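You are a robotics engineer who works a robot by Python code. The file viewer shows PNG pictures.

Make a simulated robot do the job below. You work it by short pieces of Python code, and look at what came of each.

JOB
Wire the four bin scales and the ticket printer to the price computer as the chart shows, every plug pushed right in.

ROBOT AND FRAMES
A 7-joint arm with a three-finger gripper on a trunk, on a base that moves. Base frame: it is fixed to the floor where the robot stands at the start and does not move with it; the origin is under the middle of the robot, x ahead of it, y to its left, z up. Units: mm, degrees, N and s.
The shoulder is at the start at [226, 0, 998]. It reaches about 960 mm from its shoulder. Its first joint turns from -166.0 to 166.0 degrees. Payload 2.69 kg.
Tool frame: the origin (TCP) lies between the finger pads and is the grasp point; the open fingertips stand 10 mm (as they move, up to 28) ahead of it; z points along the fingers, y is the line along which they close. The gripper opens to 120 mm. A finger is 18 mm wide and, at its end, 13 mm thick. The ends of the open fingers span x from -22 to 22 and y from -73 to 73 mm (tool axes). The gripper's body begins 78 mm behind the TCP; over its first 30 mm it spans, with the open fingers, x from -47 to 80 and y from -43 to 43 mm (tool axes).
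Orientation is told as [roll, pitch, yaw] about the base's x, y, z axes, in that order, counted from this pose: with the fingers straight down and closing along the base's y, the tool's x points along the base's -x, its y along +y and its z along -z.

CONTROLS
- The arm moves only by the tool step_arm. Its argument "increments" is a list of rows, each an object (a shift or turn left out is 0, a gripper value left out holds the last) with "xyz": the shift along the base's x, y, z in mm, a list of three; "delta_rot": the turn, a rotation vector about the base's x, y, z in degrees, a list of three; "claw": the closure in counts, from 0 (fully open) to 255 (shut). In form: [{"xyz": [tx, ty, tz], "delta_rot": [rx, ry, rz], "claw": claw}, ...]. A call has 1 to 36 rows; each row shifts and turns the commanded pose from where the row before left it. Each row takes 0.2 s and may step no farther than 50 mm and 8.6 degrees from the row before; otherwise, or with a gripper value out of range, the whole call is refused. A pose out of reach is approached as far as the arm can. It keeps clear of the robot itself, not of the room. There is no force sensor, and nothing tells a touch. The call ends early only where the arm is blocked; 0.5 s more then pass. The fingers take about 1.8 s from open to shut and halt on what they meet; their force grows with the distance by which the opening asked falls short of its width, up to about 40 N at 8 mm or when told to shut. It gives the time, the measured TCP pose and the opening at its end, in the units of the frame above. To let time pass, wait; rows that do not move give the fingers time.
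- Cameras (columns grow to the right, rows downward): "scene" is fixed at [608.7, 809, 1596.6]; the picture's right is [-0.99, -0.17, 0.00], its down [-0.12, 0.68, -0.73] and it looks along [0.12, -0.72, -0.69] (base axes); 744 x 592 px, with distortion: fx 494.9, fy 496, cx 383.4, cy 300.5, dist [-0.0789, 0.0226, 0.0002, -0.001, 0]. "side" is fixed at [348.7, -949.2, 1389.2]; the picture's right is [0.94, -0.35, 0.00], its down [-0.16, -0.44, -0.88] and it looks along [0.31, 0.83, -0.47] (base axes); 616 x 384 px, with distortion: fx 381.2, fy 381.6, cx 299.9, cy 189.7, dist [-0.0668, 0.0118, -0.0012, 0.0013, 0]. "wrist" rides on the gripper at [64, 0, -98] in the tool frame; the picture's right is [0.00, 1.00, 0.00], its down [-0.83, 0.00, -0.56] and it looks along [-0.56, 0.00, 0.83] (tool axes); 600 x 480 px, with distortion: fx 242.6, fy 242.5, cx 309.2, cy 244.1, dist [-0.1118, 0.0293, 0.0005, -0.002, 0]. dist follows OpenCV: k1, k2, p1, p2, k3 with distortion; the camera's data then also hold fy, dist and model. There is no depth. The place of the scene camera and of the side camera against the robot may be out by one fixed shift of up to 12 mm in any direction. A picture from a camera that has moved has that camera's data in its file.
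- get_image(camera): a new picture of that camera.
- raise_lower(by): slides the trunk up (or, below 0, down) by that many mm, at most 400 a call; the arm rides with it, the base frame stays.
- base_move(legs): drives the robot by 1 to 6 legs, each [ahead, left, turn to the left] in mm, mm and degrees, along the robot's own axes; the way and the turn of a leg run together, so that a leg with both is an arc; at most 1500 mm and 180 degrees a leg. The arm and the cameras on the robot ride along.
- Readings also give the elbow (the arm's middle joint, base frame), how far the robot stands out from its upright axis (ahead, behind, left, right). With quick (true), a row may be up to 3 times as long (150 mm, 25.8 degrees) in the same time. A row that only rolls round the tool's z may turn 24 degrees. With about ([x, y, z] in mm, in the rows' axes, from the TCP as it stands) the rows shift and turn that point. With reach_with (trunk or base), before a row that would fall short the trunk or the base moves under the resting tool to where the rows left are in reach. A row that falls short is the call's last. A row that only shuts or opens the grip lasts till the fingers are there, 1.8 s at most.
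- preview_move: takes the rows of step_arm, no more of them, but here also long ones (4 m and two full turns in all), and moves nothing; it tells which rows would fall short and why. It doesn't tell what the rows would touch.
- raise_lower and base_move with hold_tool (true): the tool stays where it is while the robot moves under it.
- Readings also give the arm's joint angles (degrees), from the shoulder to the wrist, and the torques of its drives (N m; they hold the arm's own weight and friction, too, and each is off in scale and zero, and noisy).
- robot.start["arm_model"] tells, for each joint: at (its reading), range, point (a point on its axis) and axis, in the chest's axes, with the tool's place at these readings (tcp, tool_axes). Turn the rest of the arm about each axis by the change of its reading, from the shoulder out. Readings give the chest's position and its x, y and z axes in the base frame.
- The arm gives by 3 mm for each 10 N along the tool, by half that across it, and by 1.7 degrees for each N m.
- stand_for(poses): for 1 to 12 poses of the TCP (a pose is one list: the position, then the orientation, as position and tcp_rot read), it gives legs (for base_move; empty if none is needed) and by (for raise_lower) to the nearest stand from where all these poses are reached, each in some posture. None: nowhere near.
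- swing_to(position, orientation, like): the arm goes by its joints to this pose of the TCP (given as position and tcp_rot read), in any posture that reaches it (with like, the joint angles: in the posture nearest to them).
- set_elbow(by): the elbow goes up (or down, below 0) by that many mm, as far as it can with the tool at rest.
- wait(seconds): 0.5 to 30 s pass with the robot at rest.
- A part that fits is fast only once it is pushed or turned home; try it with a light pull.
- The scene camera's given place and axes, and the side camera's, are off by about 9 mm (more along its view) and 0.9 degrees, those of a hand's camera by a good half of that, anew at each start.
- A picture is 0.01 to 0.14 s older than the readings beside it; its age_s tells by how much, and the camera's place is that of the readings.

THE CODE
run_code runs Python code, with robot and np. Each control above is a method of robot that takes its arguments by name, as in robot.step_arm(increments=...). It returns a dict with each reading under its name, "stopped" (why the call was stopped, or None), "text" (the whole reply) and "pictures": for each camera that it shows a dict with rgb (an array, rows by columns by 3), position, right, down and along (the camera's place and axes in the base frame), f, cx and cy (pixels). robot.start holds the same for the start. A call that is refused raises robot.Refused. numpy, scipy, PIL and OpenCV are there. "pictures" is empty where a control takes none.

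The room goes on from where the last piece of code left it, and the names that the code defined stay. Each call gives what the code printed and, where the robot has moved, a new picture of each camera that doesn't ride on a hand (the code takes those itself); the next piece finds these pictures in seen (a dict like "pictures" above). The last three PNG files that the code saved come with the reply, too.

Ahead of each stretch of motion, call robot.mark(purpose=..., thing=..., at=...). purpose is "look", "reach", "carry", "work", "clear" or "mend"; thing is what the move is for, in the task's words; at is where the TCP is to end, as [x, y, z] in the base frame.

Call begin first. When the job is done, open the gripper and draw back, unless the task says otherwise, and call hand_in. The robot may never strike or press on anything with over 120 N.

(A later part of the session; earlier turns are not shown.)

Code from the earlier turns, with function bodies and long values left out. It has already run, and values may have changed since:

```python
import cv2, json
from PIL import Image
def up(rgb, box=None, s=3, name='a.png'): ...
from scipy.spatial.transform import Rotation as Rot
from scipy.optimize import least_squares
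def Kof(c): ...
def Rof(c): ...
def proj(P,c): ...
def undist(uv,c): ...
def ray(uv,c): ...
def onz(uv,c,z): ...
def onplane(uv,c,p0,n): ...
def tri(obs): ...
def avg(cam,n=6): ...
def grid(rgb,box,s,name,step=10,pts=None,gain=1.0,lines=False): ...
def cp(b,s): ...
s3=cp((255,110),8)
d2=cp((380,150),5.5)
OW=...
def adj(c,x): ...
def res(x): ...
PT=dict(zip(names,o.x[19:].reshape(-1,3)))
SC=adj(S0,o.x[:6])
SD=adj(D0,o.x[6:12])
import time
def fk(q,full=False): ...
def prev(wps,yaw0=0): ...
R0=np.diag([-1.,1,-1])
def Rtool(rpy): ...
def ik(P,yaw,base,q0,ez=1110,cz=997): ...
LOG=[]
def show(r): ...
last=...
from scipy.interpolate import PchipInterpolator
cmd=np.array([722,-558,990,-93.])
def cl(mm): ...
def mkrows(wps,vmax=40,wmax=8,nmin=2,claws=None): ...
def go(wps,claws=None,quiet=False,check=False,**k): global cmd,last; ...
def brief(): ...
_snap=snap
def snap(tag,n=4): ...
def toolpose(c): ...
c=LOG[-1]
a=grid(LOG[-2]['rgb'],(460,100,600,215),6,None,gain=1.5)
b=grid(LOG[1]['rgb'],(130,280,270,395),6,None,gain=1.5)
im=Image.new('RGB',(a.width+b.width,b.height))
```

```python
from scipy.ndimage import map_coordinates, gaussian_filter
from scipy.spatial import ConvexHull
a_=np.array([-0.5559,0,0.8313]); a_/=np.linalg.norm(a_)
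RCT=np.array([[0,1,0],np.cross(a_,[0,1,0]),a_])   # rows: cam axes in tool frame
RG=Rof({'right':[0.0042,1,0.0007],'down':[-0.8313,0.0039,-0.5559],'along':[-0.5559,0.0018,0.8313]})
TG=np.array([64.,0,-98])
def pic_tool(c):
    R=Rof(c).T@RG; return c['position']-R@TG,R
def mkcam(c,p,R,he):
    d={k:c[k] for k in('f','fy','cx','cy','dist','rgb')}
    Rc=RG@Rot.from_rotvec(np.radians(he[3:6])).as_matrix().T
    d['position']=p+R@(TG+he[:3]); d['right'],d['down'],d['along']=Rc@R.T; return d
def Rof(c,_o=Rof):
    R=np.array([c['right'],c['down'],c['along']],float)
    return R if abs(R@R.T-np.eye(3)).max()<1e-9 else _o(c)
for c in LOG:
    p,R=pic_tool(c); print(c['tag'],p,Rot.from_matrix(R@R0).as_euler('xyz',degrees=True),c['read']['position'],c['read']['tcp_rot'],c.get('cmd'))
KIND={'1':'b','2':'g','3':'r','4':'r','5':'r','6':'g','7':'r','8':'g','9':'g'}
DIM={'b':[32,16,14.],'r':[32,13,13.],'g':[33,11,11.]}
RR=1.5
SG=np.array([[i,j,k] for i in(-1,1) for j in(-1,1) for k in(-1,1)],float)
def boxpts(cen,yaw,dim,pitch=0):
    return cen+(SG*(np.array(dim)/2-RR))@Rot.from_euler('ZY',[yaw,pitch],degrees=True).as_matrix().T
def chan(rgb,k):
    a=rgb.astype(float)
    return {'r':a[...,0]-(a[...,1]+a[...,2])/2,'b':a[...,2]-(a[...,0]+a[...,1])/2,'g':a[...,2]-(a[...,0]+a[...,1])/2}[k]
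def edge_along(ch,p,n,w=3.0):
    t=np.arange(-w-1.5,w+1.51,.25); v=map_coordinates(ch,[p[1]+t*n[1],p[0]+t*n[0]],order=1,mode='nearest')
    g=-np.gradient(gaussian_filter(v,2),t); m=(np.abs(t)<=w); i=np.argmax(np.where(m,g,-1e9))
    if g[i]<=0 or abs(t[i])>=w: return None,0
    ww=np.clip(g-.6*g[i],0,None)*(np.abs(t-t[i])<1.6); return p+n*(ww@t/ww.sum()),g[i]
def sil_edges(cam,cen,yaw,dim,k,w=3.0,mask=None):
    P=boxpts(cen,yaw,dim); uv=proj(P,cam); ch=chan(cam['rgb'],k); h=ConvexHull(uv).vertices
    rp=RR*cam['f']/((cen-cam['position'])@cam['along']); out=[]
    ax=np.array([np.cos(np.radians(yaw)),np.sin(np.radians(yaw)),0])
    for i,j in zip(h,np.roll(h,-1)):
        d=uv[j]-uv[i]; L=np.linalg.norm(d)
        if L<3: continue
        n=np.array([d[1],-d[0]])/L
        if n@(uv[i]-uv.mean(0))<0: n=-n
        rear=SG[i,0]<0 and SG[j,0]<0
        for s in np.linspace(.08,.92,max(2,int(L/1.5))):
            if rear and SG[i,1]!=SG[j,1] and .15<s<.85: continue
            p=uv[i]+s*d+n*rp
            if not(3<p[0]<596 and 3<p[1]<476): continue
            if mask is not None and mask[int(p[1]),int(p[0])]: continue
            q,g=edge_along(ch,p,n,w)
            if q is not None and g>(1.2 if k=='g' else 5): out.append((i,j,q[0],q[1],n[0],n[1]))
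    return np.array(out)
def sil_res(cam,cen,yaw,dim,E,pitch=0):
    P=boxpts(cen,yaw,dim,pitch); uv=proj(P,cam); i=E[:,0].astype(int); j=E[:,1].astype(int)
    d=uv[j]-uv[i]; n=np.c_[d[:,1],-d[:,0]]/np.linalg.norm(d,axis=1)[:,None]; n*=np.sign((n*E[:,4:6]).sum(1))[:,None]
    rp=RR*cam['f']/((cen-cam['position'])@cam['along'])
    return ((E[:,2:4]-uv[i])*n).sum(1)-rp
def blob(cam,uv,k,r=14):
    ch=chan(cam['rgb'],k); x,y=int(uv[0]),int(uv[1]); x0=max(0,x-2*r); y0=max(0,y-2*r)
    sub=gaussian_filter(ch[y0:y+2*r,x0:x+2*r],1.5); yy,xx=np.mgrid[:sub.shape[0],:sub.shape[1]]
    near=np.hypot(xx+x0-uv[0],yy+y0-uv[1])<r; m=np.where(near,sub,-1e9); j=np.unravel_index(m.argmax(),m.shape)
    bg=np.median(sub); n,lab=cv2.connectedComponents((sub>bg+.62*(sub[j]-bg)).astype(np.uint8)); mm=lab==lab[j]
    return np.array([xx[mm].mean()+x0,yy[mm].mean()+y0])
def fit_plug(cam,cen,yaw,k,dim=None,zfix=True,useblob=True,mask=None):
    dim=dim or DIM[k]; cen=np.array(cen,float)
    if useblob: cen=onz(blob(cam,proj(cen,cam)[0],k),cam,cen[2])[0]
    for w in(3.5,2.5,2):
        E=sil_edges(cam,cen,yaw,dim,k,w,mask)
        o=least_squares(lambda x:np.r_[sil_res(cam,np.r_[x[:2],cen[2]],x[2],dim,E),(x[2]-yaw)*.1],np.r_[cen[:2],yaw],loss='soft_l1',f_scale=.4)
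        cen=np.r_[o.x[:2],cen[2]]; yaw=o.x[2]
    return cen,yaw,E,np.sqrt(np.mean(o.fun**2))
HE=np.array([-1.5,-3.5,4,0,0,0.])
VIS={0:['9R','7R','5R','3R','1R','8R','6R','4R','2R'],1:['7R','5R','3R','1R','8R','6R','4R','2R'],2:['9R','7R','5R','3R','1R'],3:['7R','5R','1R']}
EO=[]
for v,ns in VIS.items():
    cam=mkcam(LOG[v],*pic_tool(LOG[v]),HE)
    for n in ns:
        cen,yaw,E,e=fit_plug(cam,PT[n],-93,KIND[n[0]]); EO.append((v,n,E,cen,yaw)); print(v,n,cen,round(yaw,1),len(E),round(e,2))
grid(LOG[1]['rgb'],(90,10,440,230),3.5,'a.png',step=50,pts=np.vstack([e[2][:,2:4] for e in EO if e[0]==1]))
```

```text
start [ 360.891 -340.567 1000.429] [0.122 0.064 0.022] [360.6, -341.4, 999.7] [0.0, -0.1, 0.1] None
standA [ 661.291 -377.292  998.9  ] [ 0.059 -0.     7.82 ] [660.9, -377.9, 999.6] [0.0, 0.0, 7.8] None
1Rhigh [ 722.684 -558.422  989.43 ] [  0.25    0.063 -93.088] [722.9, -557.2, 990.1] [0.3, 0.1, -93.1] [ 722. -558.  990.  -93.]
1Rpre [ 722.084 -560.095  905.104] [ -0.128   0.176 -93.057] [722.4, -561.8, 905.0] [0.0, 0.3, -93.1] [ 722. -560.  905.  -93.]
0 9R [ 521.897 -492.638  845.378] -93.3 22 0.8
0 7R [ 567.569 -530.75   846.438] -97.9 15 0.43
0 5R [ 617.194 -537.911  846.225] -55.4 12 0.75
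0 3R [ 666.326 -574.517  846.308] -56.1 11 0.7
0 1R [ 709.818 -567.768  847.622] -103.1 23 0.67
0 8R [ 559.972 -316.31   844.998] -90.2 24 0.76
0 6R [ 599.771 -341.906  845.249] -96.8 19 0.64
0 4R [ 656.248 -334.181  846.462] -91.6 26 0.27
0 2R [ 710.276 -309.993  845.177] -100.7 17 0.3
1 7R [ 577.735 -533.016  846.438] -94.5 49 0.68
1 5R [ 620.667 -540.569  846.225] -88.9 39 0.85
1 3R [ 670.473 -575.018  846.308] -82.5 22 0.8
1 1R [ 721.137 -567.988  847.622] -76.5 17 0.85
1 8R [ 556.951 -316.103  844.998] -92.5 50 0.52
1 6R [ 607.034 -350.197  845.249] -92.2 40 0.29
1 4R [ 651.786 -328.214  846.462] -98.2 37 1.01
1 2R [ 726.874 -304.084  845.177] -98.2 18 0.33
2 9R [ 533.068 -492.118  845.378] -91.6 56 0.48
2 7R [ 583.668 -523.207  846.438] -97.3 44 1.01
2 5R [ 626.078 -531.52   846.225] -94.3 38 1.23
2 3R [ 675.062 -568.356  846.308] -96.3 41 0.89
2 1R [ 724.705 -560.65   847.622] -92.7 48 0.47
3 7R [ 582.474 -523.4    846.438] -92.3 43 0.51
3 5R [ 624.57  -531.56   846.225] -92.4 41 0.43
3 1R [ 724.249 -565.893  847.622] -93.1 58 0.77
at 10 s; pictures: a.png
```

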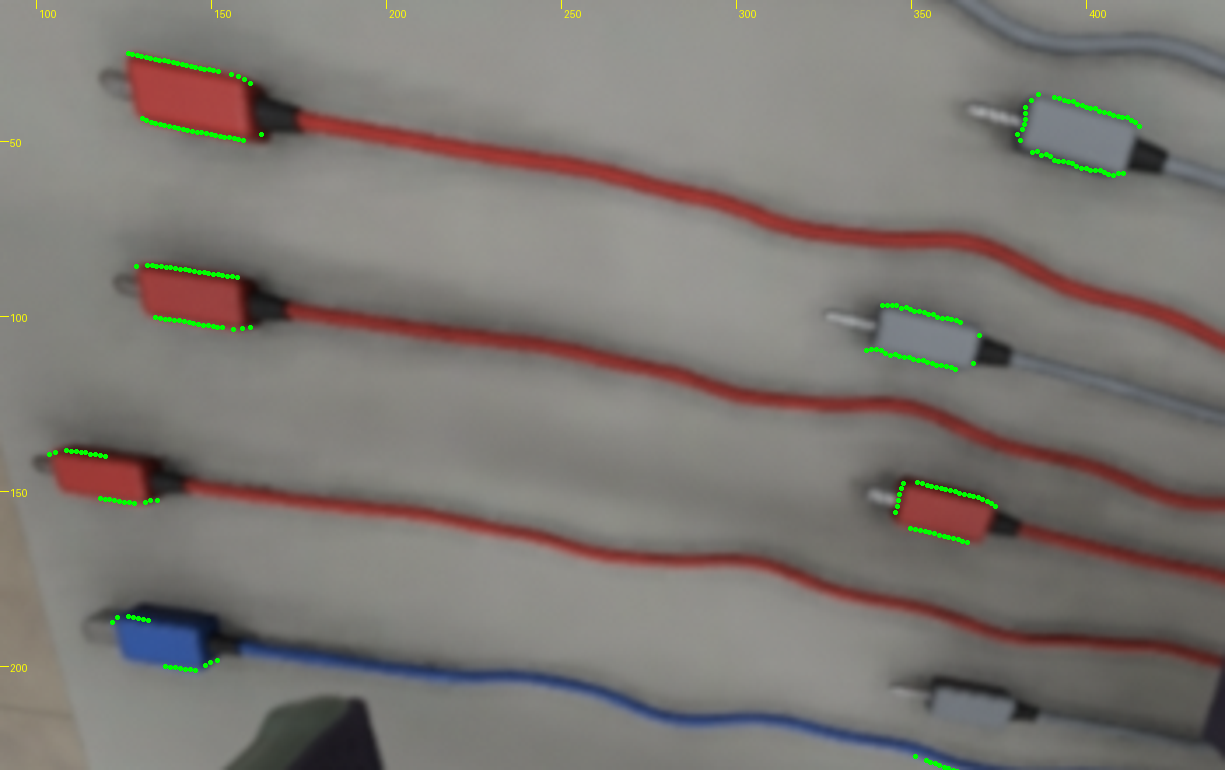

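```python
from scipy.special import ndtr
# shape: L,W,H, pin length, pin width, pin height, relief length, relief r at body, r at cable, cable r
SH={'b':np.array([30,17,15,12,8,7.,10,3.8,2.8,2.2]),'r':np.array([30,14,14,9.5,5.5,5.5,10,3.8,2.8,2.]),'g':np.array([30,12,12,14,3.5,3.5,10,3.6,2.6,1.8])}
def sdpoly(uv,G):
    uv=uv[ConvexHull(uv,qhull_options='QJ').vertices]; d=np.roll(uv,-1,0)-uv; n=np.c_[-d[:,1],d[:,0]]/(np.linalg.norm(d,axis=1)[:,None]+1e-12)
    return (G@n.T-(uv*n).sum(1)).min(1)
TH=np.linspace(0,2*np.pi,12,endpoint=False)
def ring(x,r): return np.c_[np.full(12,x),r*np.cos(TH),r*np.sin(TH)]
def plug_basis(cam,cen,R,s,k,G,sig=1.0,cable=True):
    L,W,H,PL,PW,PH,SL,r1,r2,rc=s; pj=lambda P:proj(cen+P@R.T,cam); M=lambda P:ndtr(sdpoly(pj(P),G)/sig)
    cc=R.T@(cam['position']-cen); hb=np.array([L,W,H])/2
    ch=.7; body=np.vstack([SG*(hb-ch*np.array(e)) for e in([0,1,1],[1,0,1],[1,1,0])])
    sdb=sdpoly(pj(body),G); mb=ndtr(sdb/sig)
    faces=[]
    for ax in range(3):
        if abs(cc[ax])>hb[ax]+2:
            faces.append(M((SG*hb)[SG[:,ax]==np.sign(cc[ax])])+1e-6)
    tot=sum(faces); faces=[mb*f/tot for f in faces]
    if k=='b': pin=M(SG*np.array([PL,PW,PH])/2+[L/2+PL/2,0,0])
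    else: pin=M(np.vstack([ring(L/2,PW/2),ring(L/2+PL-.6,PW/2),ring(L/2+PL,PW/2-.6)]))
    rel=M(np.vstack([ring(-L/2,r1),ring(-L/2-SL,r2)])); cab=M(np.vstack([ring(-L/2-SL,rc),ring(-L/2-SL-14,rc)]))
    lay=[(pin,[pin]),(mb,faces),(rel,[rel]),(cab,[cab])]
    if cc[0]>hb[0]: lay=lay[::-1]
    elif cc[0]>-hb[0]: lay=[lay[0],lay[3],lay[2],lay[1]]
    elif cc[0]>-hb[0]-SL: lay=[lay[0],lay[1],lay[3],lay[2]]
    B=[]; free=np.ones(len(G)); g=(G-G.mean(0))/20
    for m,parts in lay[::-1]:
        for p in parts:
            B.append(p*free)
            if p is pin or len(parts)>1 or m is mb: B+= [p*free*g[:,0],p*free*g[:,1]]
        free=free*(1-m)
    for f in(1,g[:,0],g[:,1],g[:,0]**2,g[:,1]**2,g[:,0]*g[:,1]): B.append(free*f)
    return np.array(B).T,free,sdb
def Ryp(yaw,pitch=0): return Rot.from_euler('ZY',[yaw,pitch],degrees=True).as_matrix()
def plug_roi(cam,cen,R,s,m=5,mask=None):
    L,W,H,PL,PW,PH,SL=s[:7]
    uv=proj(cen+np.vstack([SG*np.array([L,W,H])/2,ring(L/2+PL,PW/2),ring(-L/2-SL-2,3)])@R.T,cam)
    lo=np.maximum(np.floor(uv.min(0)-m),0).astype(int); hi=np.minimum(np.ceil(uv.max(0)+m),[599,479]).astype(int)
    G=np.mgrid[lo[0]:hi[0]+1,lo[1]:hi[1]+1].reshape(2,-1).T; G=G[sdpoly(uv,G)>-m]
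    if mask is not None: G=G[~mask[G[:,1],G[:,0]]]
    return G.astype(float),cam['rgb'][G[:,1],G[:,0]].astype(float)
def plug_res(cam,cen,R,s,k,G,I,sig=1.0,model=False):
    B,free,sdb=plug_basis(cam,cen,R,s,k,G,sig); g=(G-G.mean(0))/20
    sh=free*np.exp(np.minimum(sdb,0)/3.)
    B=np.c_[B,sh,sh*g[:,0],sh*g[:,1]]
    co=np.linalg.solve(B.T@B+1e-3*np.eye(B.shape[1]),B.T@I); F=B@co
    return F if model else (F-I).ravel()
def fit_plug(cam,cen,yaw,k,freez=False,mask=None,sigs=(2.5,1.0),m=(8,4)):
    s=SH[k]; cen=np.array(cen,float); d=cen-cam['position']; d/=np.linalg.norm(d)
    for sig,mm in zip(sigs,m):
        G,I=plug_roi(cam,cen,Ryp(yaw),s,mm,mask)
        if sig>1.5:
            I=gaussian_filter(cam['rgb'].astype(float),(np.sqrt(sig*sig-1),)*2+(0,))[G[:,1].astype(int),G[:,0].astype(int)]
        fz=freez and sig<1.5
        P=lambda x:cen+[x[0]-1,x[1]-1,0]+(d*(x[3]-1) if fz else 0)
        o=least_squares(lambda x:np.r_[plug_res(cam,P(x),Ryp(yaw+x[2]-1),s,k,G,I,sig),(x[2]-1)*3,(x[3]-1)*.5],np.ones(4),diff_step=.02,max_nfev=25)
        cen=P(o.x); yaw+=o.x[2]-1
    return cen,yaw,np.sqrt(np.mean(o.fun**2))
def overlay(cam,cen,yaw,k,pitch=0):
    s=SH[k]; L,W,H,PL=s[:4]
    return proj(cen+np.vstack([SG*s[:3]/2,[[L/2+PL,0,0],[-L/2-s[6],0,0]]])@Ryp(yaw,pitch).T,cam)
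SEED={0:{n:OW[n] for n in VIS[0]},
1:{'7R':(145,37),'5R':(145,94),'3R':(119,145),'1R':(137,191),'8R':(397,48),'6R':(354,106),'4R':(360,155),'2R':(367,210)},
2:{'9R':(101,107),'7R':(163,139),'5R':(208,143),'3R':(265,178),'1R':(314,167)},3:{'7R':(101,160),'5R':(164,167),'1R':(318,200)}}
PO={}
t0=time.time()
for v,ns in SEED.items():
    cam=mkcam(LOG[v],*pic_tool(LOG[v]),HE); pts=[]
    for n,uv in ns.items():
        cen,yaw,e=fit_plug(cam,onz(uv,cam,PT[n][2])[0],-93,KIND[n[0]],freez=True); PO[v,n]=proj(cen,cam)[0]; print(v,n,cen,round(yaw,1),round(e,1),PO[v,n]-uv); pts+=list(overlay(cam,cen,yaw,KIND[n[0]]))
    if v==3: grid(LOG[v]['rgb'],(60,110,350,250),5,'a.png',step=50,pts=pts)
print(time.time()-t0)
```

```text
0 9R [ 470.599 -466.585  901.274] -88.4 11.8 [-3.594  0.204]
0 7R [ 594.079 -541.906  821.532] -93.9 7.6 [ 1.737 -1.188]
0 5R [ 624.119 -540.678  833.644] -95.4 9.8 [ 1.716 -1.22 ]
0 3R [ 708.498 -601.024  810.493] -93.2 7.7 [ 0.915 -1.439]
0 1R [ 758.996 -589.398  815.535] -92.8 10.2 [ 1.155 -0.983]
0 8R [ 572.326 -318.001  821.615] -91.0 7.0 [-0.302 -0.74 ]
0 6R [ 630.286 -345.935  818.534] -89.9 14.2 [ 0.249 -0.374]
0 4R [ 655.197 -332.562  832.499] -99.3 11.2 [-0.782 -2.041]
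0 2R [ 706.458 -308.267  838.079] -99.7 12.2 [-0.843 -1.688]
1 7R [ 575.435 -543.465  816.96 ] -92.9 6.0 [3.246 1.801]
1 5R [ 623.017 -553.725  814.728] -91.8 5.2 [3.055 0.615]
1 3R [ 678.27  -594.976  814.38 ] -91.6 6.0 [ 3.081 -0.079]
1 1R [ 730.758 -582.416  821.845] -90.2 7.0 [1.511 0.024]
1 8R [ 552.43  -313.784  819.931] -94.0 7.3 [-0.483  0.04 ]
1 6R [ 607.835 -349.168  845.252] -90.0 8.3 [-2.864  0.212]
1 4R [ 659.615 -322.529  806.049] -91.2 5.2 [-1.317  1.09 ]
1 2R [ 720.933 -298.716  815.856] -92.2 4.7 [-0.405 -0.493]
2 9R [ 553.956 -498.734  870.47 ] -94.2 9.7 [3.844 6.091]
2 7R [ 570.331 -528.718  821.596] -91.8 8.7 [ 1.631 -1.344]
2 5R [ 616.159 -538.015  820.989] -92.2 7.3 [ 0.798 -0.349]
2 3R [ 669.83  -579.241  819.332] -92.9 5.0 [ 0.113 -1.233]
2 1R [ 724.964 -568.789  828.418] -92.3 6.2 [0.372 0.114]
3 7R [ 566.073 -529.513  825.436] -91.1 13.5 [ 1.885 -0.974]
3 5R [ 615.842 -538.149  828.631] -93.0 12.1 [ 1.835 -1.065]
3 1R [ 724.703 -570.018  831.014] -92.5 5.3 [ 0.065 -0.333]
56.611557722091675
at 10 s; pictures: a.png
```

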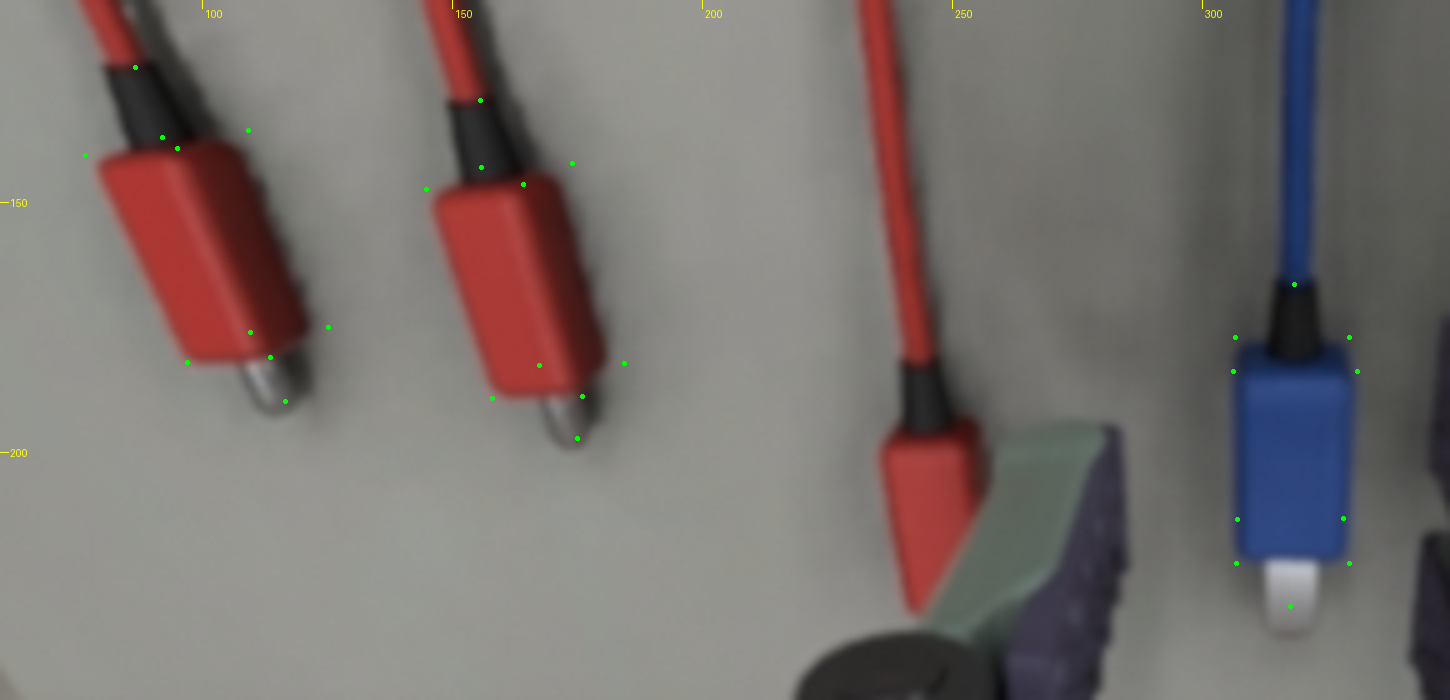

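```python
b2=cp((460,100),6); b1=cp((130,280),6); f3=cp((230,150),7)
XO={(2,'Dbl'):b2(381,93),(2,'Dtl'):b2(729,137),(2,'Dbr'):b2(232,468),(2,'kT'):b2(370,320),(2,'sT'):b2(130,254),
(1,'Dbr'):b1(152,186),(1,'Dbl'):b1(378,222),(1,'Dtl'):b1(298,405),(1,'kT'):b1(240,251),(1,'sT'):b1(303,92),(3,'sT'):(555.8,164.8)}
FO=[([9,-59.9,10],(192.3,209.5)),([-9,-59.9,10],(201.7,239)),([22,59.9,10],(442.5,187.5)),([4,59.9,10],(433.2,220)),([-4,59.9,10],(428.3,233.7)),([-22,59.9,10],(420.2,259.5))]
FO2=[([9,-16.7],f3(380,313)),([22,16.7],f3(830,158)),([4,16.7],f3(812,380)),([-4,16.7],f3(803,466)),([-22,16.7],f3(783,643))]
def vpose(c,x):
    p,R=pic_tool(c); return p+x[:3],Rot.from_rotvec(np.radians(x[3:6])).as_matrix()@R
def BA(obs,sig,verbose=True):
    vs=sorted({v for v,n in obs}); ns=sorted({n for v,n in obs}); ns=[n for n in ns if sum(m==n for v,m in obs)>1]
    X0=np.array([tri([(obs[v,m],mkcam(LOG[v],*pic_tool(LOG[v]),HE)) for v,m in obs if m==n])[0] for n in ns])
    nv=len(vs)
    def f(x):
        he=x[:6]; X=x[8+6*nv:].reshape(-1,3); r=[he[:3]/4,he[3:]/.4]
        for i,v in enumerate(vs):
            xv=x[8+6*i:14+6*i]; cam=mkcam(LOG[v],*vpose(LOG[v],xv),he); r+=[xv[:3]/.5,xv[3:]/.1]
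            k=[n for n in ns if (v,n) in obs]
            r.append(((proj(X[[ns.index(n) for n in k]],cam)-np.array([obs[v,n] for n in k]))/np.array([[sig(v,n)] for n in k])).ravel())
        cam=mkcam(LOG[0],np.zeros(3),np.eye(3),he)
        r.append((proj([a for a,b in FO],cam)-np.array([b for a,b in FO])).ravel()/1.2)
        r.append((proj([a+[x[7]] for a,b in FO2],cam)-np.array([b for a,b in FO2])).ravel()/1.2)
        r.append([(X[i,2]-x[6]-SH[KIND[n[0]]][2]/2)/.3 for i,n in enumerate(ns) if n[0].isdigit()])
        return np.concatenate(r)
    o=least_squares(f,np.r_[HE,840,26,np.zeros(6*nv),X0.ravel()],loss='soft_l1',f_scale=1.5)
    sd=np.sqrt(np.diag(np.linalg.inv(o.jac.T@o.jac)))
    if verbose: print('he,table,tip',o.x[:8],'sd',sd[:8],'rms',np.sqrt(np.mean(o.fun**2))); print(o.x[8:8+6*nv].reshape(-1,6))
    return o.x[:6],o.x[6],o.x[7],{v:o.x[8+6*i:14+6*i] for i,v in enumerate(vs)},dict(zip(ns,o.x[8+6*nv:].reshape(-1,3)))
SH['r'][:3]=[28,12,12]; SH['g'][:3]=[28,10,10]; SH['b'][:3]=[28,15,13]
obs=dict(XO); obs.update({(v,n):uv for v in SEED for n,uv in SEED[v].items()})
HE,TZ,FZ,VX,XP=BA(obs,lambda v,n:1.0 if n[0].isdigit() else .4)
def vcam(v): return mkcam(LOG[v],*vpose(LOG[v],VX.get(v,np.zeros(6))),HE)
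def fit_dims(k,items,free):
    s0=SH[k].copy(); D=[]
    for v,n in items:
        cam=vcam(v); cen=onz(PO[v,n],cam,TZ+s0[2]/2)[0]; D.append((cam,cen)+plug_roi(cam,cen,Ryp(-92.8),s0,6))
    def f(x):
        s=s0.copy(); s[free]+=x[:len(free)]-1; r=[(x[:len(free)]-1)*2]
        for i,(cam,cen,G,I) in enumerate(D):
            y=x[len(free)+3*i:][:3]-1; r.append(plug_res(cam,np.r_[cen[:2]+y[:2],TZ+s[2]/2],Ryp(-92.8+y[2]),s,k,G,I))
        return np.concatenate(r)
    o=least_squares(f,np.ones(len(free)+3*len(D)),diff_step=.02,max_nfev=14)
    s=s0.copy(); s[free]+=o.x[:len(free)]-1; SH[k]=s; print(k,s,np.sqrt(np.mean(o.fun**2)),o.x[len(free):]-1)
PO={(v,n):np.array(uv,float) for v in SEED for n,uv in SEED[v].items()}
t0=time.time()
fit_dims('r',[(3,'5R'),(3,'7R'),(1,'4R'),(1,'7R')],[0,1,2,3,4,6,7,8,9])
fit_dims('g',[(1,'8R'),(1,'6R'),(2,'9R')],[0,1,2,3,4,6,7,8,9])
fit_dims('b',[(3,'1R'),(2,'1R'),(1,'1R')],[0,1,2,3,4,6,7,8,9]); print(time.time()-t0)
```

```text
he,table,tip [ -3.511  -3.254   2.276   0.052  -0.416  -0.165 839.106  27.971] sd [0.498 0.485 0.518 0.152 0.159 0.135 1.067 0.911] rms 0.3721084859904948
[[ 0.148  0.025  0.082  0.003 -0.022  0.011]
 [-0.215 -0.046  0.01   0.004  0.007 -0.036]
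 [ 0.099  0.193  0.368  0.018 -0.024  0.016]
 [-0.037 -0.171 -0.51  -0.012  0.029  0.009]]
r [26.571 11.177 12.437  7.892 10.339  5.5   10.28   5.218  3.665  3.254] 8.466766444399811 [ 1.384  0.47  -1.405  2.087  0.234 -1.331 -0.279 -1.94  -2.332  1.482  2.669  1.385]
g [27.072  8.733 10.553 11.301  2.668  3.5   10.121  4.474  2.879  3.037] 7.064951764962788 [ 0.328 -0.742 -0.938 -0.46  -0.601 -0.504  2.263 -1.524  0.144]
b [27.288 13.719 15.304 12.572  7.087  7.     9.878  3.995  2.603  2.063] 5.114877028940629 [ 0.091  1.022  0.518  0.302  0.431  0.433 -1.213  3.413  1.902]
29.86712145805359
at 10 s; pictures: none, as the robot has not moved
```

```python
def cmp_img(cam,cen,yaw,k,s=6,mask=None,pitch=0):
    G,I=plug_roi(cam,cen,Ryp(yaw,pitch),SH[k],6,mask); F=plug_res(cam,cen,Ryp(yaw,pitch),SH[k],k,G,I,model=True)
    g=(G-G.min(0)).astype(int); h,w=g[:,1].max()+1,g[:,0].max()+1; A=np.zeros((h,3*w,3))
    A[g[:,1],g[:,0]]=I*1.4; A[g[:,1],g[:,0]+w]=F*1.4; A[g[:,1],g[:,0]+2*w]=128+3*(I-F)
    im=Image.fromarray(np.clip(A,0,255).astype(np.uint8)); return im.resize((im.width*s,im.height*s),Image.BICUBIC)
def tile(ims,name,W=1400):
    x=y=hh=0; pos=[]
    for im in ims:
        if x+im.width>W: x=0;y+=hh;hh=0
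        pos.append((x,y)); x+=im.width; hh=max(hh,im.height)
    o=Image.new('RGB',(max(p[0]+i.width for p,i in zip(pos,ims)),y+hh))
    for im,p in zip(ims,pos): o.paste(im,p)
    o.save(name)
SH['r']=np.array([27,11.5,11.5,10,5.5,5.5,10,4,2.7,2.1]); SH['g']=np.array([27,9.5,9.5,13,3.5,3.5,10,3.8,2.6,2.0])
ims=[]
for v,n in [(3,'5R'),(3,'1R'),(1,'4R'),(1,'8R')]:
    k=KIND[n[0]]; cam=vcam(v); cen,yaw,e=fit_plug(cam,onz(PO[v,n],cam,TZ+SH[k][2]/2)[0],-93,k); print(v,n,cen,yaw,e); ims.append(cmp_img(cam,cen,yaw,k,5))
tile(ims,'a.png')
```

```text
3 5R [ 624.12  -538.482  844.856] -93.91539736271758 10.356341147014346
3 1R [ 724.604 -567.011  846.758] -92.29442084828568 4.42375200787011
1 4R [ 655.342 -330.899  844.856] -91.20710857041816 5.720247810987425
1 8R [ 559.858 -319.491  843.856] -93.79165198357677 5.722006114818348
at 10 s; pictures: a.png
```

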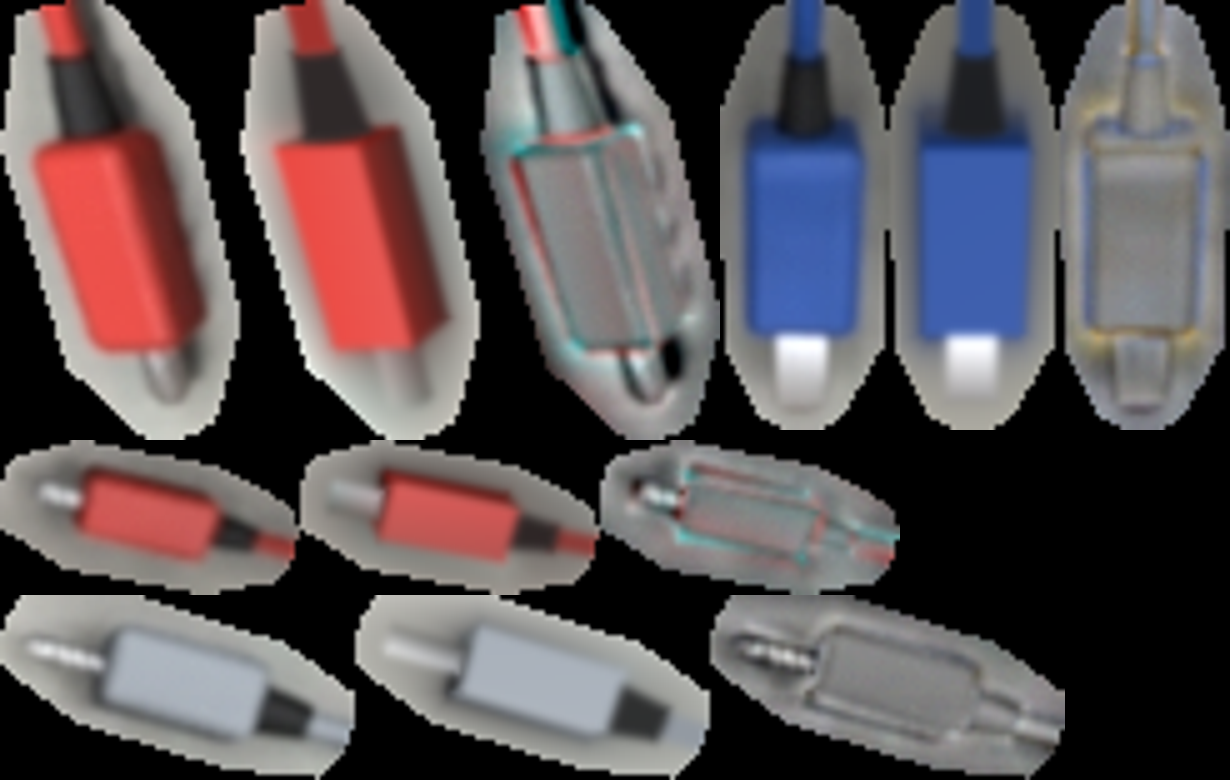

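```python
OPP=np.array([[1,1,1]/np.sqrt(3),[1,-1,0]/np.sqrt(2),[1,1,-2]/np.sqrt(6)])
DIRS=np.array([[i,j,k] for i in(0,1,2) for j in(0,1,2) for k in(0,1,2) if max(i,j,k)==2],float); DIRS/=np.linalg.norm(DIRS,axis=1)[:,None]
def sdpoly(uv,G):
    h=cv2.convexHull(uv.astype(np.float32),returnPoints=False).ravel(); uv=uv[h]; d=np.roll(uv,-1,0)-uv; l=np.linalg.norm(d,axis=1); ok=l>.02
    uv=uv[ok]; n=np.c_[-d[ok,1],d[ok,0]]/l[ok,None]; n*=np.sign(((uv.mean(0)-uv)*n).sum(1))[:,None]
    return (G@n.T-(uv*n).sum(1)).min(1)
RB=1.5
def plug_basis(cam,cen,R,s,k,G,sig=1.0):
    L,W,H,PL,PW,PH,SL,r1,r2,rc=s; pj=lambda P:proj(cen+P@R.T,cam); M=lambda P:ndtr(sdpoly(pj(P),G)/sig)
    cc=R.T@(cam['position']-cen); hb=np.array([L,W,H])/2
    body=(SG[:,None,:]*((hb-RB)+RB*DIRS)[None]).reshape(-1,3)
    sdb=sdpoly(pj(body),G); mb=ndtr(sdb/sig); faces=[]
    for ax in range(3):
        if abs(cc[ax])>hb[ax]+4: faces.append(M((SG*(hb-.3*RB))[SG[:,ax]==np.sign(cc[ax])])+1e-6)
    tot=sum(faces); faces=[mb*f/tot for f in faces]
    if k=='b': pin=M(SG*np.array([PL,PW,PH])/2+[L/2+PL/2,0,0])
    else: pin=M(np.vstack([ring(L/2,PW/2),ring(L/2+PL-.6,PW/2),ring(L/2+PL,PW/2-.6)]))
    rel=M(np.vstack([ring(-L/2,r1),ring(-L/2-SL,r2)])); cab=M(np.vstack([ring(-L/2-SL,rc),ring(-L/2-SL-14,rc)]))
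    lay=[(pin,[pin]),(mb,faces),(rel,[rel]),(cab,[cab])]
    if cc[0]>hb[0]: lay=lay[::-1]
    elif cc[0]>-hb[0]: lay=[lay[0],lay[3],lay[2],lay[1]]
    elif cc[0]>-hb[0]-SL: lay=[lay[0],lay[1],lay[3],lay[2]]
    B=[]; free=np.ones(len(G)); g=(G-G.mean(0))/20
    for m,parts in lay[::-1]:
        for p in parts:
            B.append(p*free)
            if p is pin or m is mb: B+= [p*free*g[:,0],p*free*g[:,1]]
        free=free*(1-m)
    for f in(1,g[:,0],g[:,1]): B.append(free*f)
    return np.array(B).T,free,sdb
def plug_res(cam,cen,R,s,k,G,I,sig=1.0,model=False):
    B,free,sdb=plug_basis(cam,cen,R,s,k,G,sig); g=(G-G.mean(0))/20; J=I@OPP.T
    sh=free*np.exp(np.minimum(sdb,0)/4.)
    B2=np.c_[B,sh,sh*g[:,0],sh*g[:,1],free*g[:,0]**2,free*g[:,1]**2,free*g[:,0]*g[:,1]]
    sol=lambda B,Y:B@np.linalg.solve(B.T@B+1e-3*np.eye(B.shape[1]),B.T@Y)
    F=np.c_[sol(B2,J[:,0]),sol(B,J[:,1:])]
    return F@OPP if model else ((F-J)*[.35,1,1]).ravel()
SH['r']=np.array([28,12,12,10,5.5,5.5,10,4,2.7,2.1]); SH['g']=np.array([28,10,10,13,3.5,3.5,10,3.8,2.6,2.0])
for it in range(2):
    fit_dims('r',[(3,'5R'),(3,'7R'),(1,'4R'),(1,'7R')],[0,1,2,6])
    fit_dims('g',[(1,'8R'),(1,'6R'),(2,'9R')],[0,1,2,3,6])
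    fit_dims('b',[(3,'1R'),(2,'1R'),(1,'1R')],[0,1,2,3,4,6])
    for v,n in PO:
        k=KIND[n[0]]; cam=vcam(v); cen,yaw,e=fit_plug(cam,onz(PO[v,n],cam,TZ+SH[k][2]/2)[0],-92.8,k,sigs=(1.0,),m=(5,)); PO[v,n]=proj(cen,cam)[0]
        if it==1 and v>0: print(v,n,cen,round(yaw,1),round(e,1))
    obs=dict(XO); obs.update(PO)
    HE,TZ,FZ,VX,XP=BA(obs,lambda v,n:.4)
print(XP)
```

```text
r [27.146 12.229 12.953 10.     5.5    5.5    9.692  4.     2.7    2.1  ] 4.236444628479995 [ 1.183  0.547  0.869  1.684  0.244  1.473  0.146 -1.666 -1.633  1.077  2.563  0.21 ]
g [27.191  9.545 11.527 10.995  3.5    3.5   10.073  3.8    2.6    2.   ] 2.754098046725423 [ 0.305 -0.821 -1.093 -0.446 -0.653 -0.553  2.819 -1.68  -0.739]
b [27.548 15.109 15.624 12.583  7.047  7.     9.444  3.995  2.603  2.063] 2.4585653572042627 [ 0.05   0.659  0.297  0.268  0.381  0.173 -0.094  2.401  0.414]
he,table,tip [ -3.754  -2.737   2.133   0.21   -0.279  -0.067 836.716  28.049] sd [0.443 0.414 0.508 0.123 0.132 0.121 0.881 0.921] rms 0.47235370815941474
[[ 0.307  0.035  0.231  0.005 -0.03   0.053]
 [-0.629  0.031  0.232 -0.021  0.028  0.001]
 [ 0.138  0.047  0.11   0.011  0.004 -0.014]
 [ 0.063 -0.114 -0.812 -0.015 -0.015 -0.047]]
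r [27.572 12.462 12.843 10.     5.5    5.5    9.843  4.     2.7    2.1  ] 4.184977024421673 [-0.111 -0.052  0.674 -0.176 -0.036  1.216 -0.006 -0.023 -1.692  0.016 -0.074  0.188]
g [27.517  9.71  11.14  11.159  3.5    3.5   10.134  3.8    2.6    2.   ] 2.6248625294343784 [-0.034  0.104 -1.161  0.005  0.081 -0.589 -0.332  0.062 -0.336]
b [27.822 15.278 15.855 12.686  7.122  7.     9.584  3.995  2.603  2.063] 2.4461208435132717 [ 0.006  0.038  0.147  0.015  0.051  0.053 -0.041  0.097  0.309]
1 7R [ 580.603 -530.238  843.138] -92.6 2.4
1 5R [ 623.726 -538.48   843.138] -92.4 2.1
1 3R [ 674.128 -575.946  843.138] -92.6 2.6
1 1R [ 724.504 -567.647  844.644] -92.5 3.0
1 8R [ 558.796 -319.423  842.287] -93.9 2.1
1 6R [ 609.703 -345.922  842.287] -93.4 1.8
1 4R [ 653.966 -330.836  843.138] -94.5 2.2
1 2R [ 713.029 -306.399  842.287] -91.9 1.7
2 9R [ 530.088 -498.988  842.287] -93.2 3.4
2 7R [ 580.231 -530.065  843.138] -92.2 3.8
2 5R [ 623.45  -538.396  843.138] -92.4 3.2
2 3R [ 673.857 -575.958  843.138] -92.7 2.2
2 1R [ 724.619 -567.672  844.644] -92.7 2.4
3 7R [ 580.04  -530.188  843.138] -91.6 5.2
3 5R [ 623.33  -538.496  843.138] -92.1 4.5
3 1R [ 724.708 -567.566  844.644] -92.6 2.1
he,table,tip [ -3.677  -2.768   2.142   0.201  -0.307  -0.063 836.995  28.06 ] sd [0.442 0.413 0.51  0.122 0.131 0.121 0.878 0.918] rms 0.4514680842769732
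[[ 0.284  0.035  0.213  0.003 -0.038  0.052]
 [-0.575 -0.007  0.259 -0.029  0.032 -0.001]
 [ 0.122  0.087  0.101  0.013  0.001 -0.012]
 [ 0.071 -0.115 -0.807 -0.016 -0.021 -0.047]]
{'1R': array([ 724.64 , -567.547,  844.905]), '2R': array([ 713.098, -306.725,  842.628]), '3R': array([ 674.036, -575.801,  843.451]), '4R': array([ 653.89 , -330.911,  843.319]), '5R': array([ 623.664, -538.343,  843.509]), '6R': array([ 609.819, -345.927,  842.583]), '7R': array([ 580.564, -530.04 ,  843.529]), '8R': array([ 558.915, -319.512,  842.539]), '9R': array([ 530.03 , -498.961,  842.371]), 'Dbl': array([ 906.43 , -519.748,  867.828]), 'Dbr': array([ 902.831, -575.182,  868.775]), 'Dtl': array([ 908.923, -520.316,  916.441]), 'kT': array([ 906.57 , -548.547,  880.96 ]), 'sT': array([ 893.138, -547.191,  841.782])}
at 10 s; pictures: none, as the robot has not moved
```

```python
print('paper top near',tri([(s3(722,188),SC),(d2(680,425),SD)]),'bottom',tri([(s3(727,256),SC),(d2(661,483),SD)]))
print('paper top far',tri([(s3(762,138),SC),(d2(807,520),SD)]))
print('box corner fr',tri([(s3(822,165),SC),(d2(818,652),SD)]),'fl',tri([(s3(745,305),SC),(d2(563,450),SD)]))
print('cover',tri([(s3(668,222),SC),(d2(690,420),SD)]))
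print('DATA socket by side',onplane(d2(626,697),SD,[906,-548,0],np.array([1,-.048,0])))
s=avg('side',6); 
a=grid(s['rgb'],(380,200,540,350),7,'a.png',gain=1.4)
```

```text
paper top near (array([ 921.667, -522.045,  981.682]), [0.4799422053824873, 0.4799422053828512]) bottom (array([ 921.327, -521.64 ,  956.188]), [0.131253836883043, 0.1312538368831607])
paper top far (array([ 920.219, -578.129,  978.201]), [1.283260204646569, 1.2832602046466142])
box corner fr (array([ 903.135, -609.387,  953.364]), [0.8745237363264672, 0.8745237363267453]) fl (array([ 907.408, -489.248,  953.099]), [0.19989126408872876, 0.19989126408858995])
cover (array([ 940.038, -511.371,  972.513]), [0.024681112545808542, 0.024681112545969414])
DATA socket by side [[ 906.084 -546.24   881.687]]
at 10 s; pictures: a.png
```

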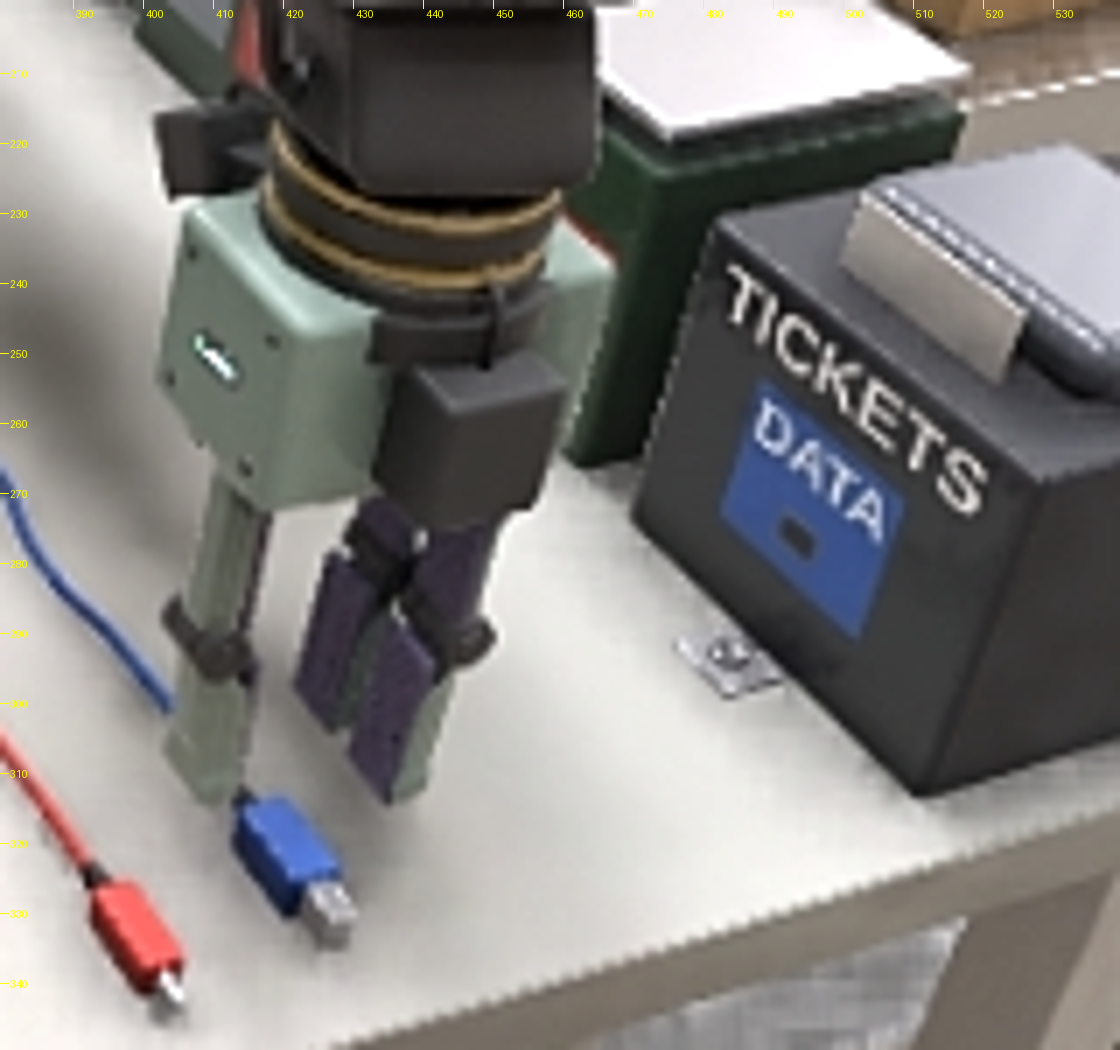

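```python
def wcam(c): return mkcam(c,*pic_tool(c),HE)
def tcam(c): return mkcam(c,np.zeros(3),np.eye(3),HE)
go([[725.0,-558.6,870.5,-92.7]],nmin=4)
c=snap('1Rdown'); cam=wcam(c); print(pic_tool(c)[0])
cen,yaw,e=fit_plug(cam,[724.7,-567.6,845],-92.6,'b',sigs=(1.0,),m=(4,)); print(cen,yaw,e)
print(tri([(proj(cen,cam)[0],cam)]+[(PO[v,'1R'],vcam(v)) for v in(1,2,3)]))
grid(c['rgb'],(230,150,400,310),6,'a.png',gain=1.5,pts=overlay(cam,cen,yaw,'b'))
s=avg('side',6); grid(s['rgb'],(390,280,470,350),10,'b.png',gain=1.3)
```

```text
t 10.7 cmd [ 725.  -558.6  870.5  -92.7] err [-0.1  0.8  0.3] rot [0.0, 0.3, -92.6] open 33.4 elbow [807.1, -209.5, 1052.8] q [27.6, 97.6, 82.1, 87.6, -97.4, -98.2, -15.8]
[ 725.378 -559.1    871.049]
[ 724.76  -568.724  845.   ] -92.60345384488558 2.0357990345999397
(array([ 724.645, -567.769,  845.063]), [0.8062750749956131, 0.3106181171183874, 0.21011832187480584, 0.3456624611055902])
at 11 s; pictures: scene, side, a.png, b.png
```

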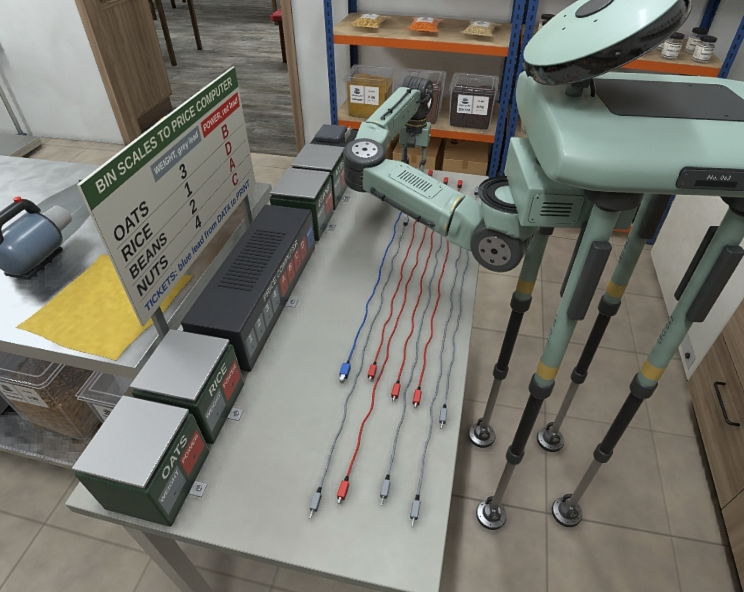

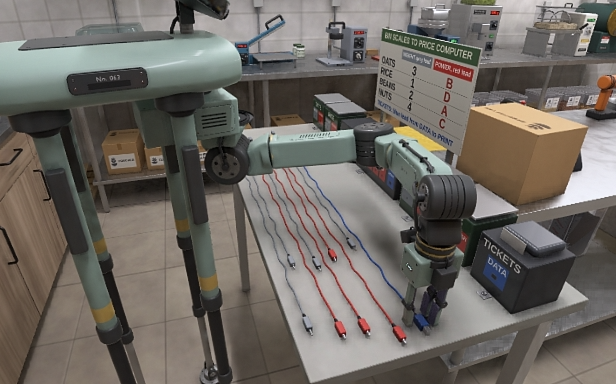

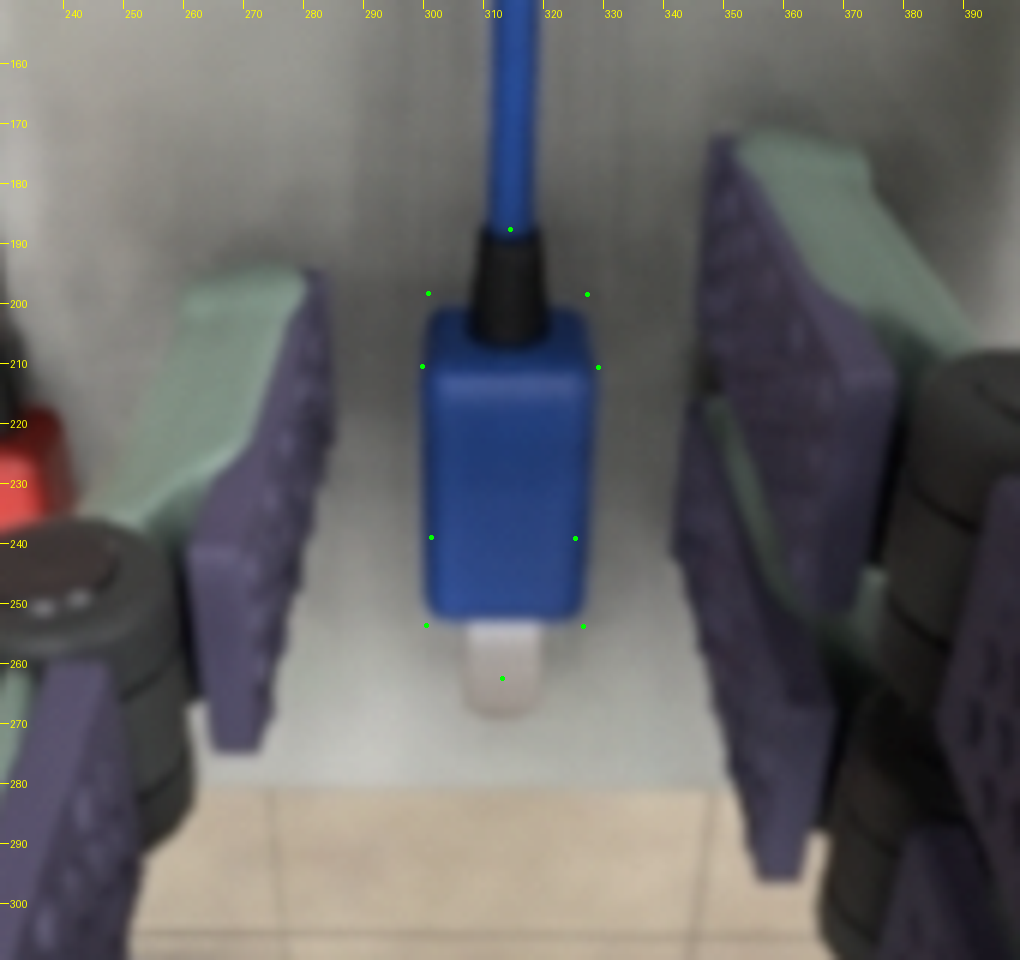

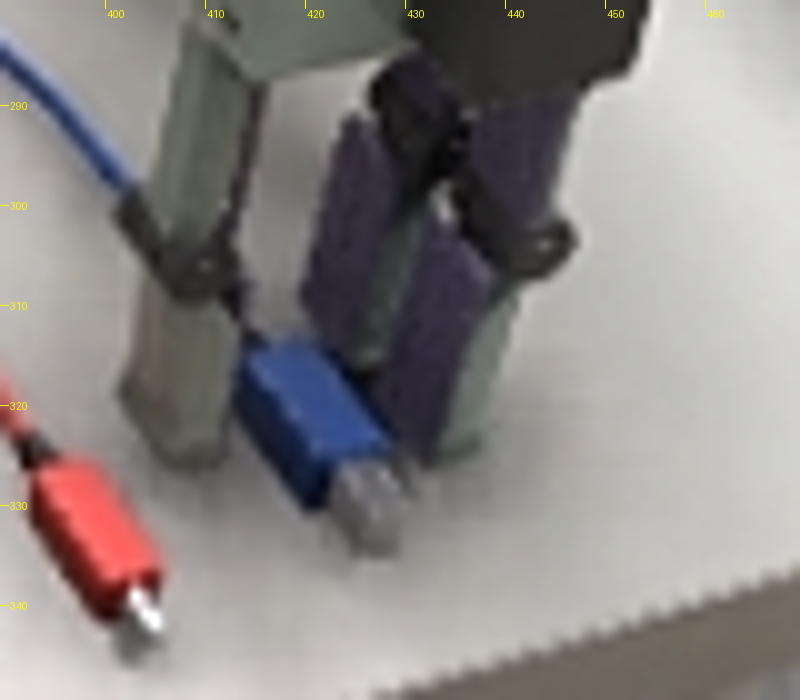

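```python
last=robot.step_arm(increments=[{'claw':255}]); brief()
c=snap('1Rgrip'); grid(c['rgb'],(230,150,400,330),6,'a.png',gain=1.7,pts=overlay(cam,cen,yaw,'b'))
```

```text
t 11.7 cmd [ 725.  -558.6  870.5  -92.7] err [0.  0.7 0.2] rot [0.0, 0.3, -92.6] open 16.0 elbow [807.1, -209.5, 1052.8] q [27.6, 97.5, 82.1, 87.6, -97.4, -98.3, -15.8]
at 12 s; pictures: scene, side, a.png
```

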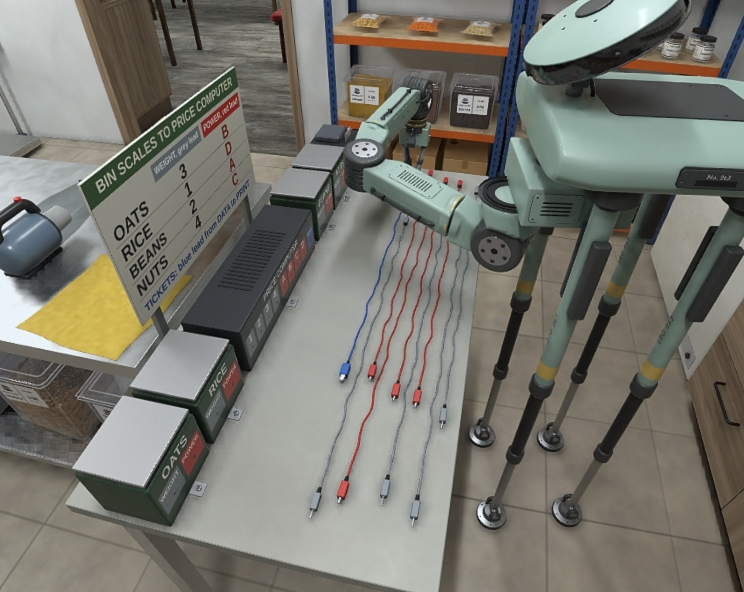

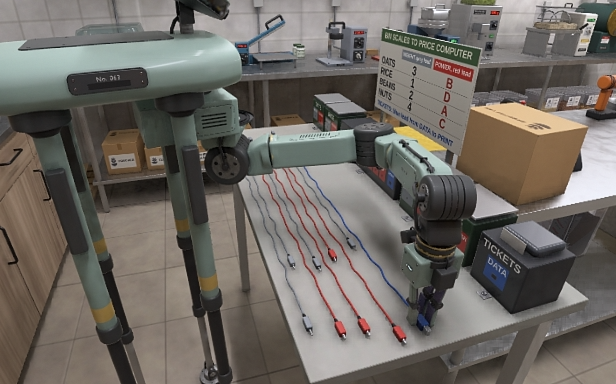

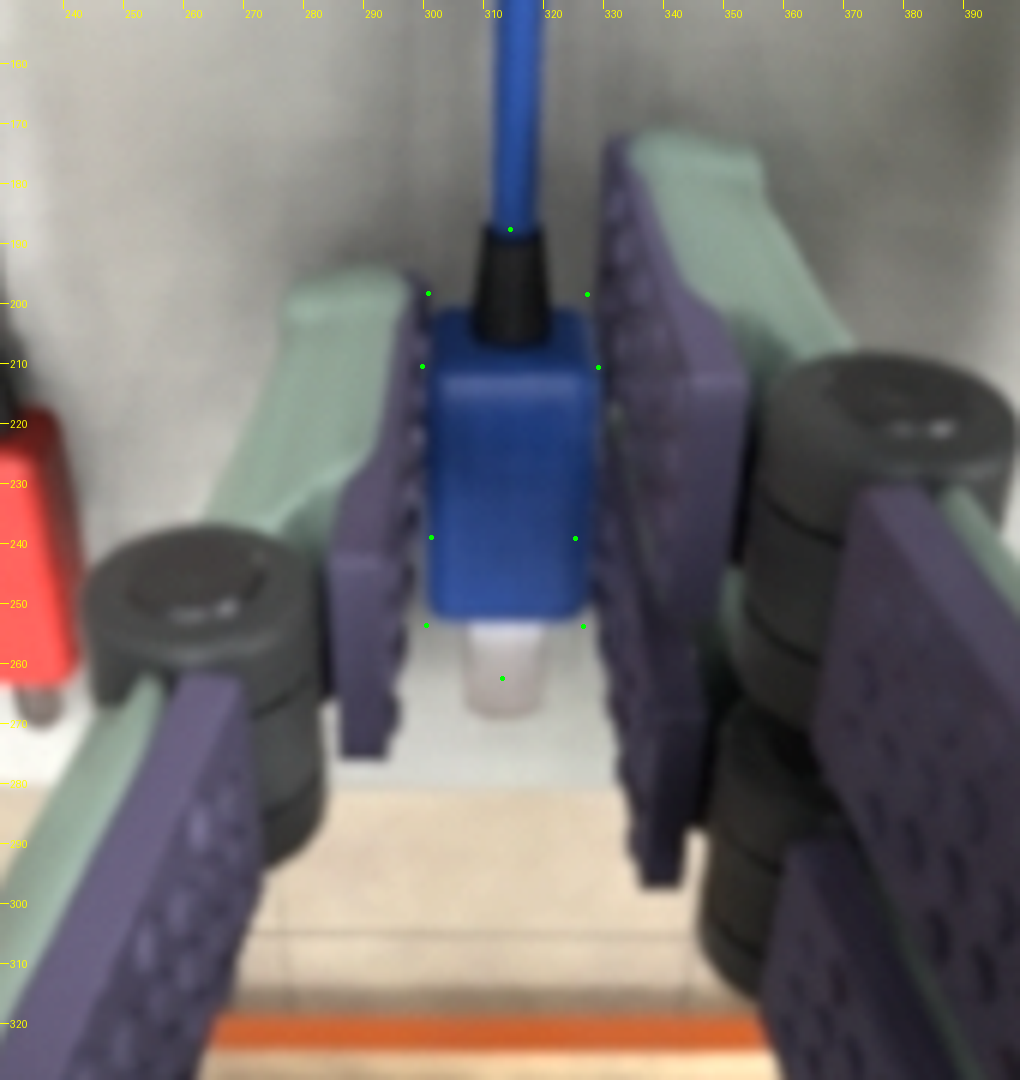

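```python
FY=-2.7; nrm=np.array([np.cos(np.radians(FY)),np.sin(np.radians(FY)),0]); lat=np.array([-nrm[1],nrm[0],0]); UP=np.array([0,0,1.])
SOCK={'DATA':np.array([906.4,-548,881.2])}
tgt=SOCK['DATA']-51*nrm+25.7*UP
robot.mark(purpose='carry',thing='blue lead plug to DATA',at=list(SOCK['DATA']-23*nrm+25.7*UP))
go([[728,-558.4,890,-90],[785,-551,912,-45],np.r_[tgt,FY]],check=True)
c=snap('DATAoff'); print(pic_tool(c)[0]); grid(c['rgb'],(0,0,600,480),2,'a.png',step=50,gain=1.2); grid(c['rgb'],(260,180,370,330),7,'b.png',gain=1.7)
```

```text
t 15.0 cmd [ 855.5 -545.6  906.9   -2.7] err [ 1.1 -0.1 -1.1] rot [0.0, 0.1, -2.6] open 16.0 elbow [809.0, -189.8, 1078.8] q [24.7, 102.6, 85.2, 69.3, -100.3, -98.9, -84.9]
[ 856.612 -545.983  906.385]
at 15 s; pictures: scene, side, a.png, b.png
```

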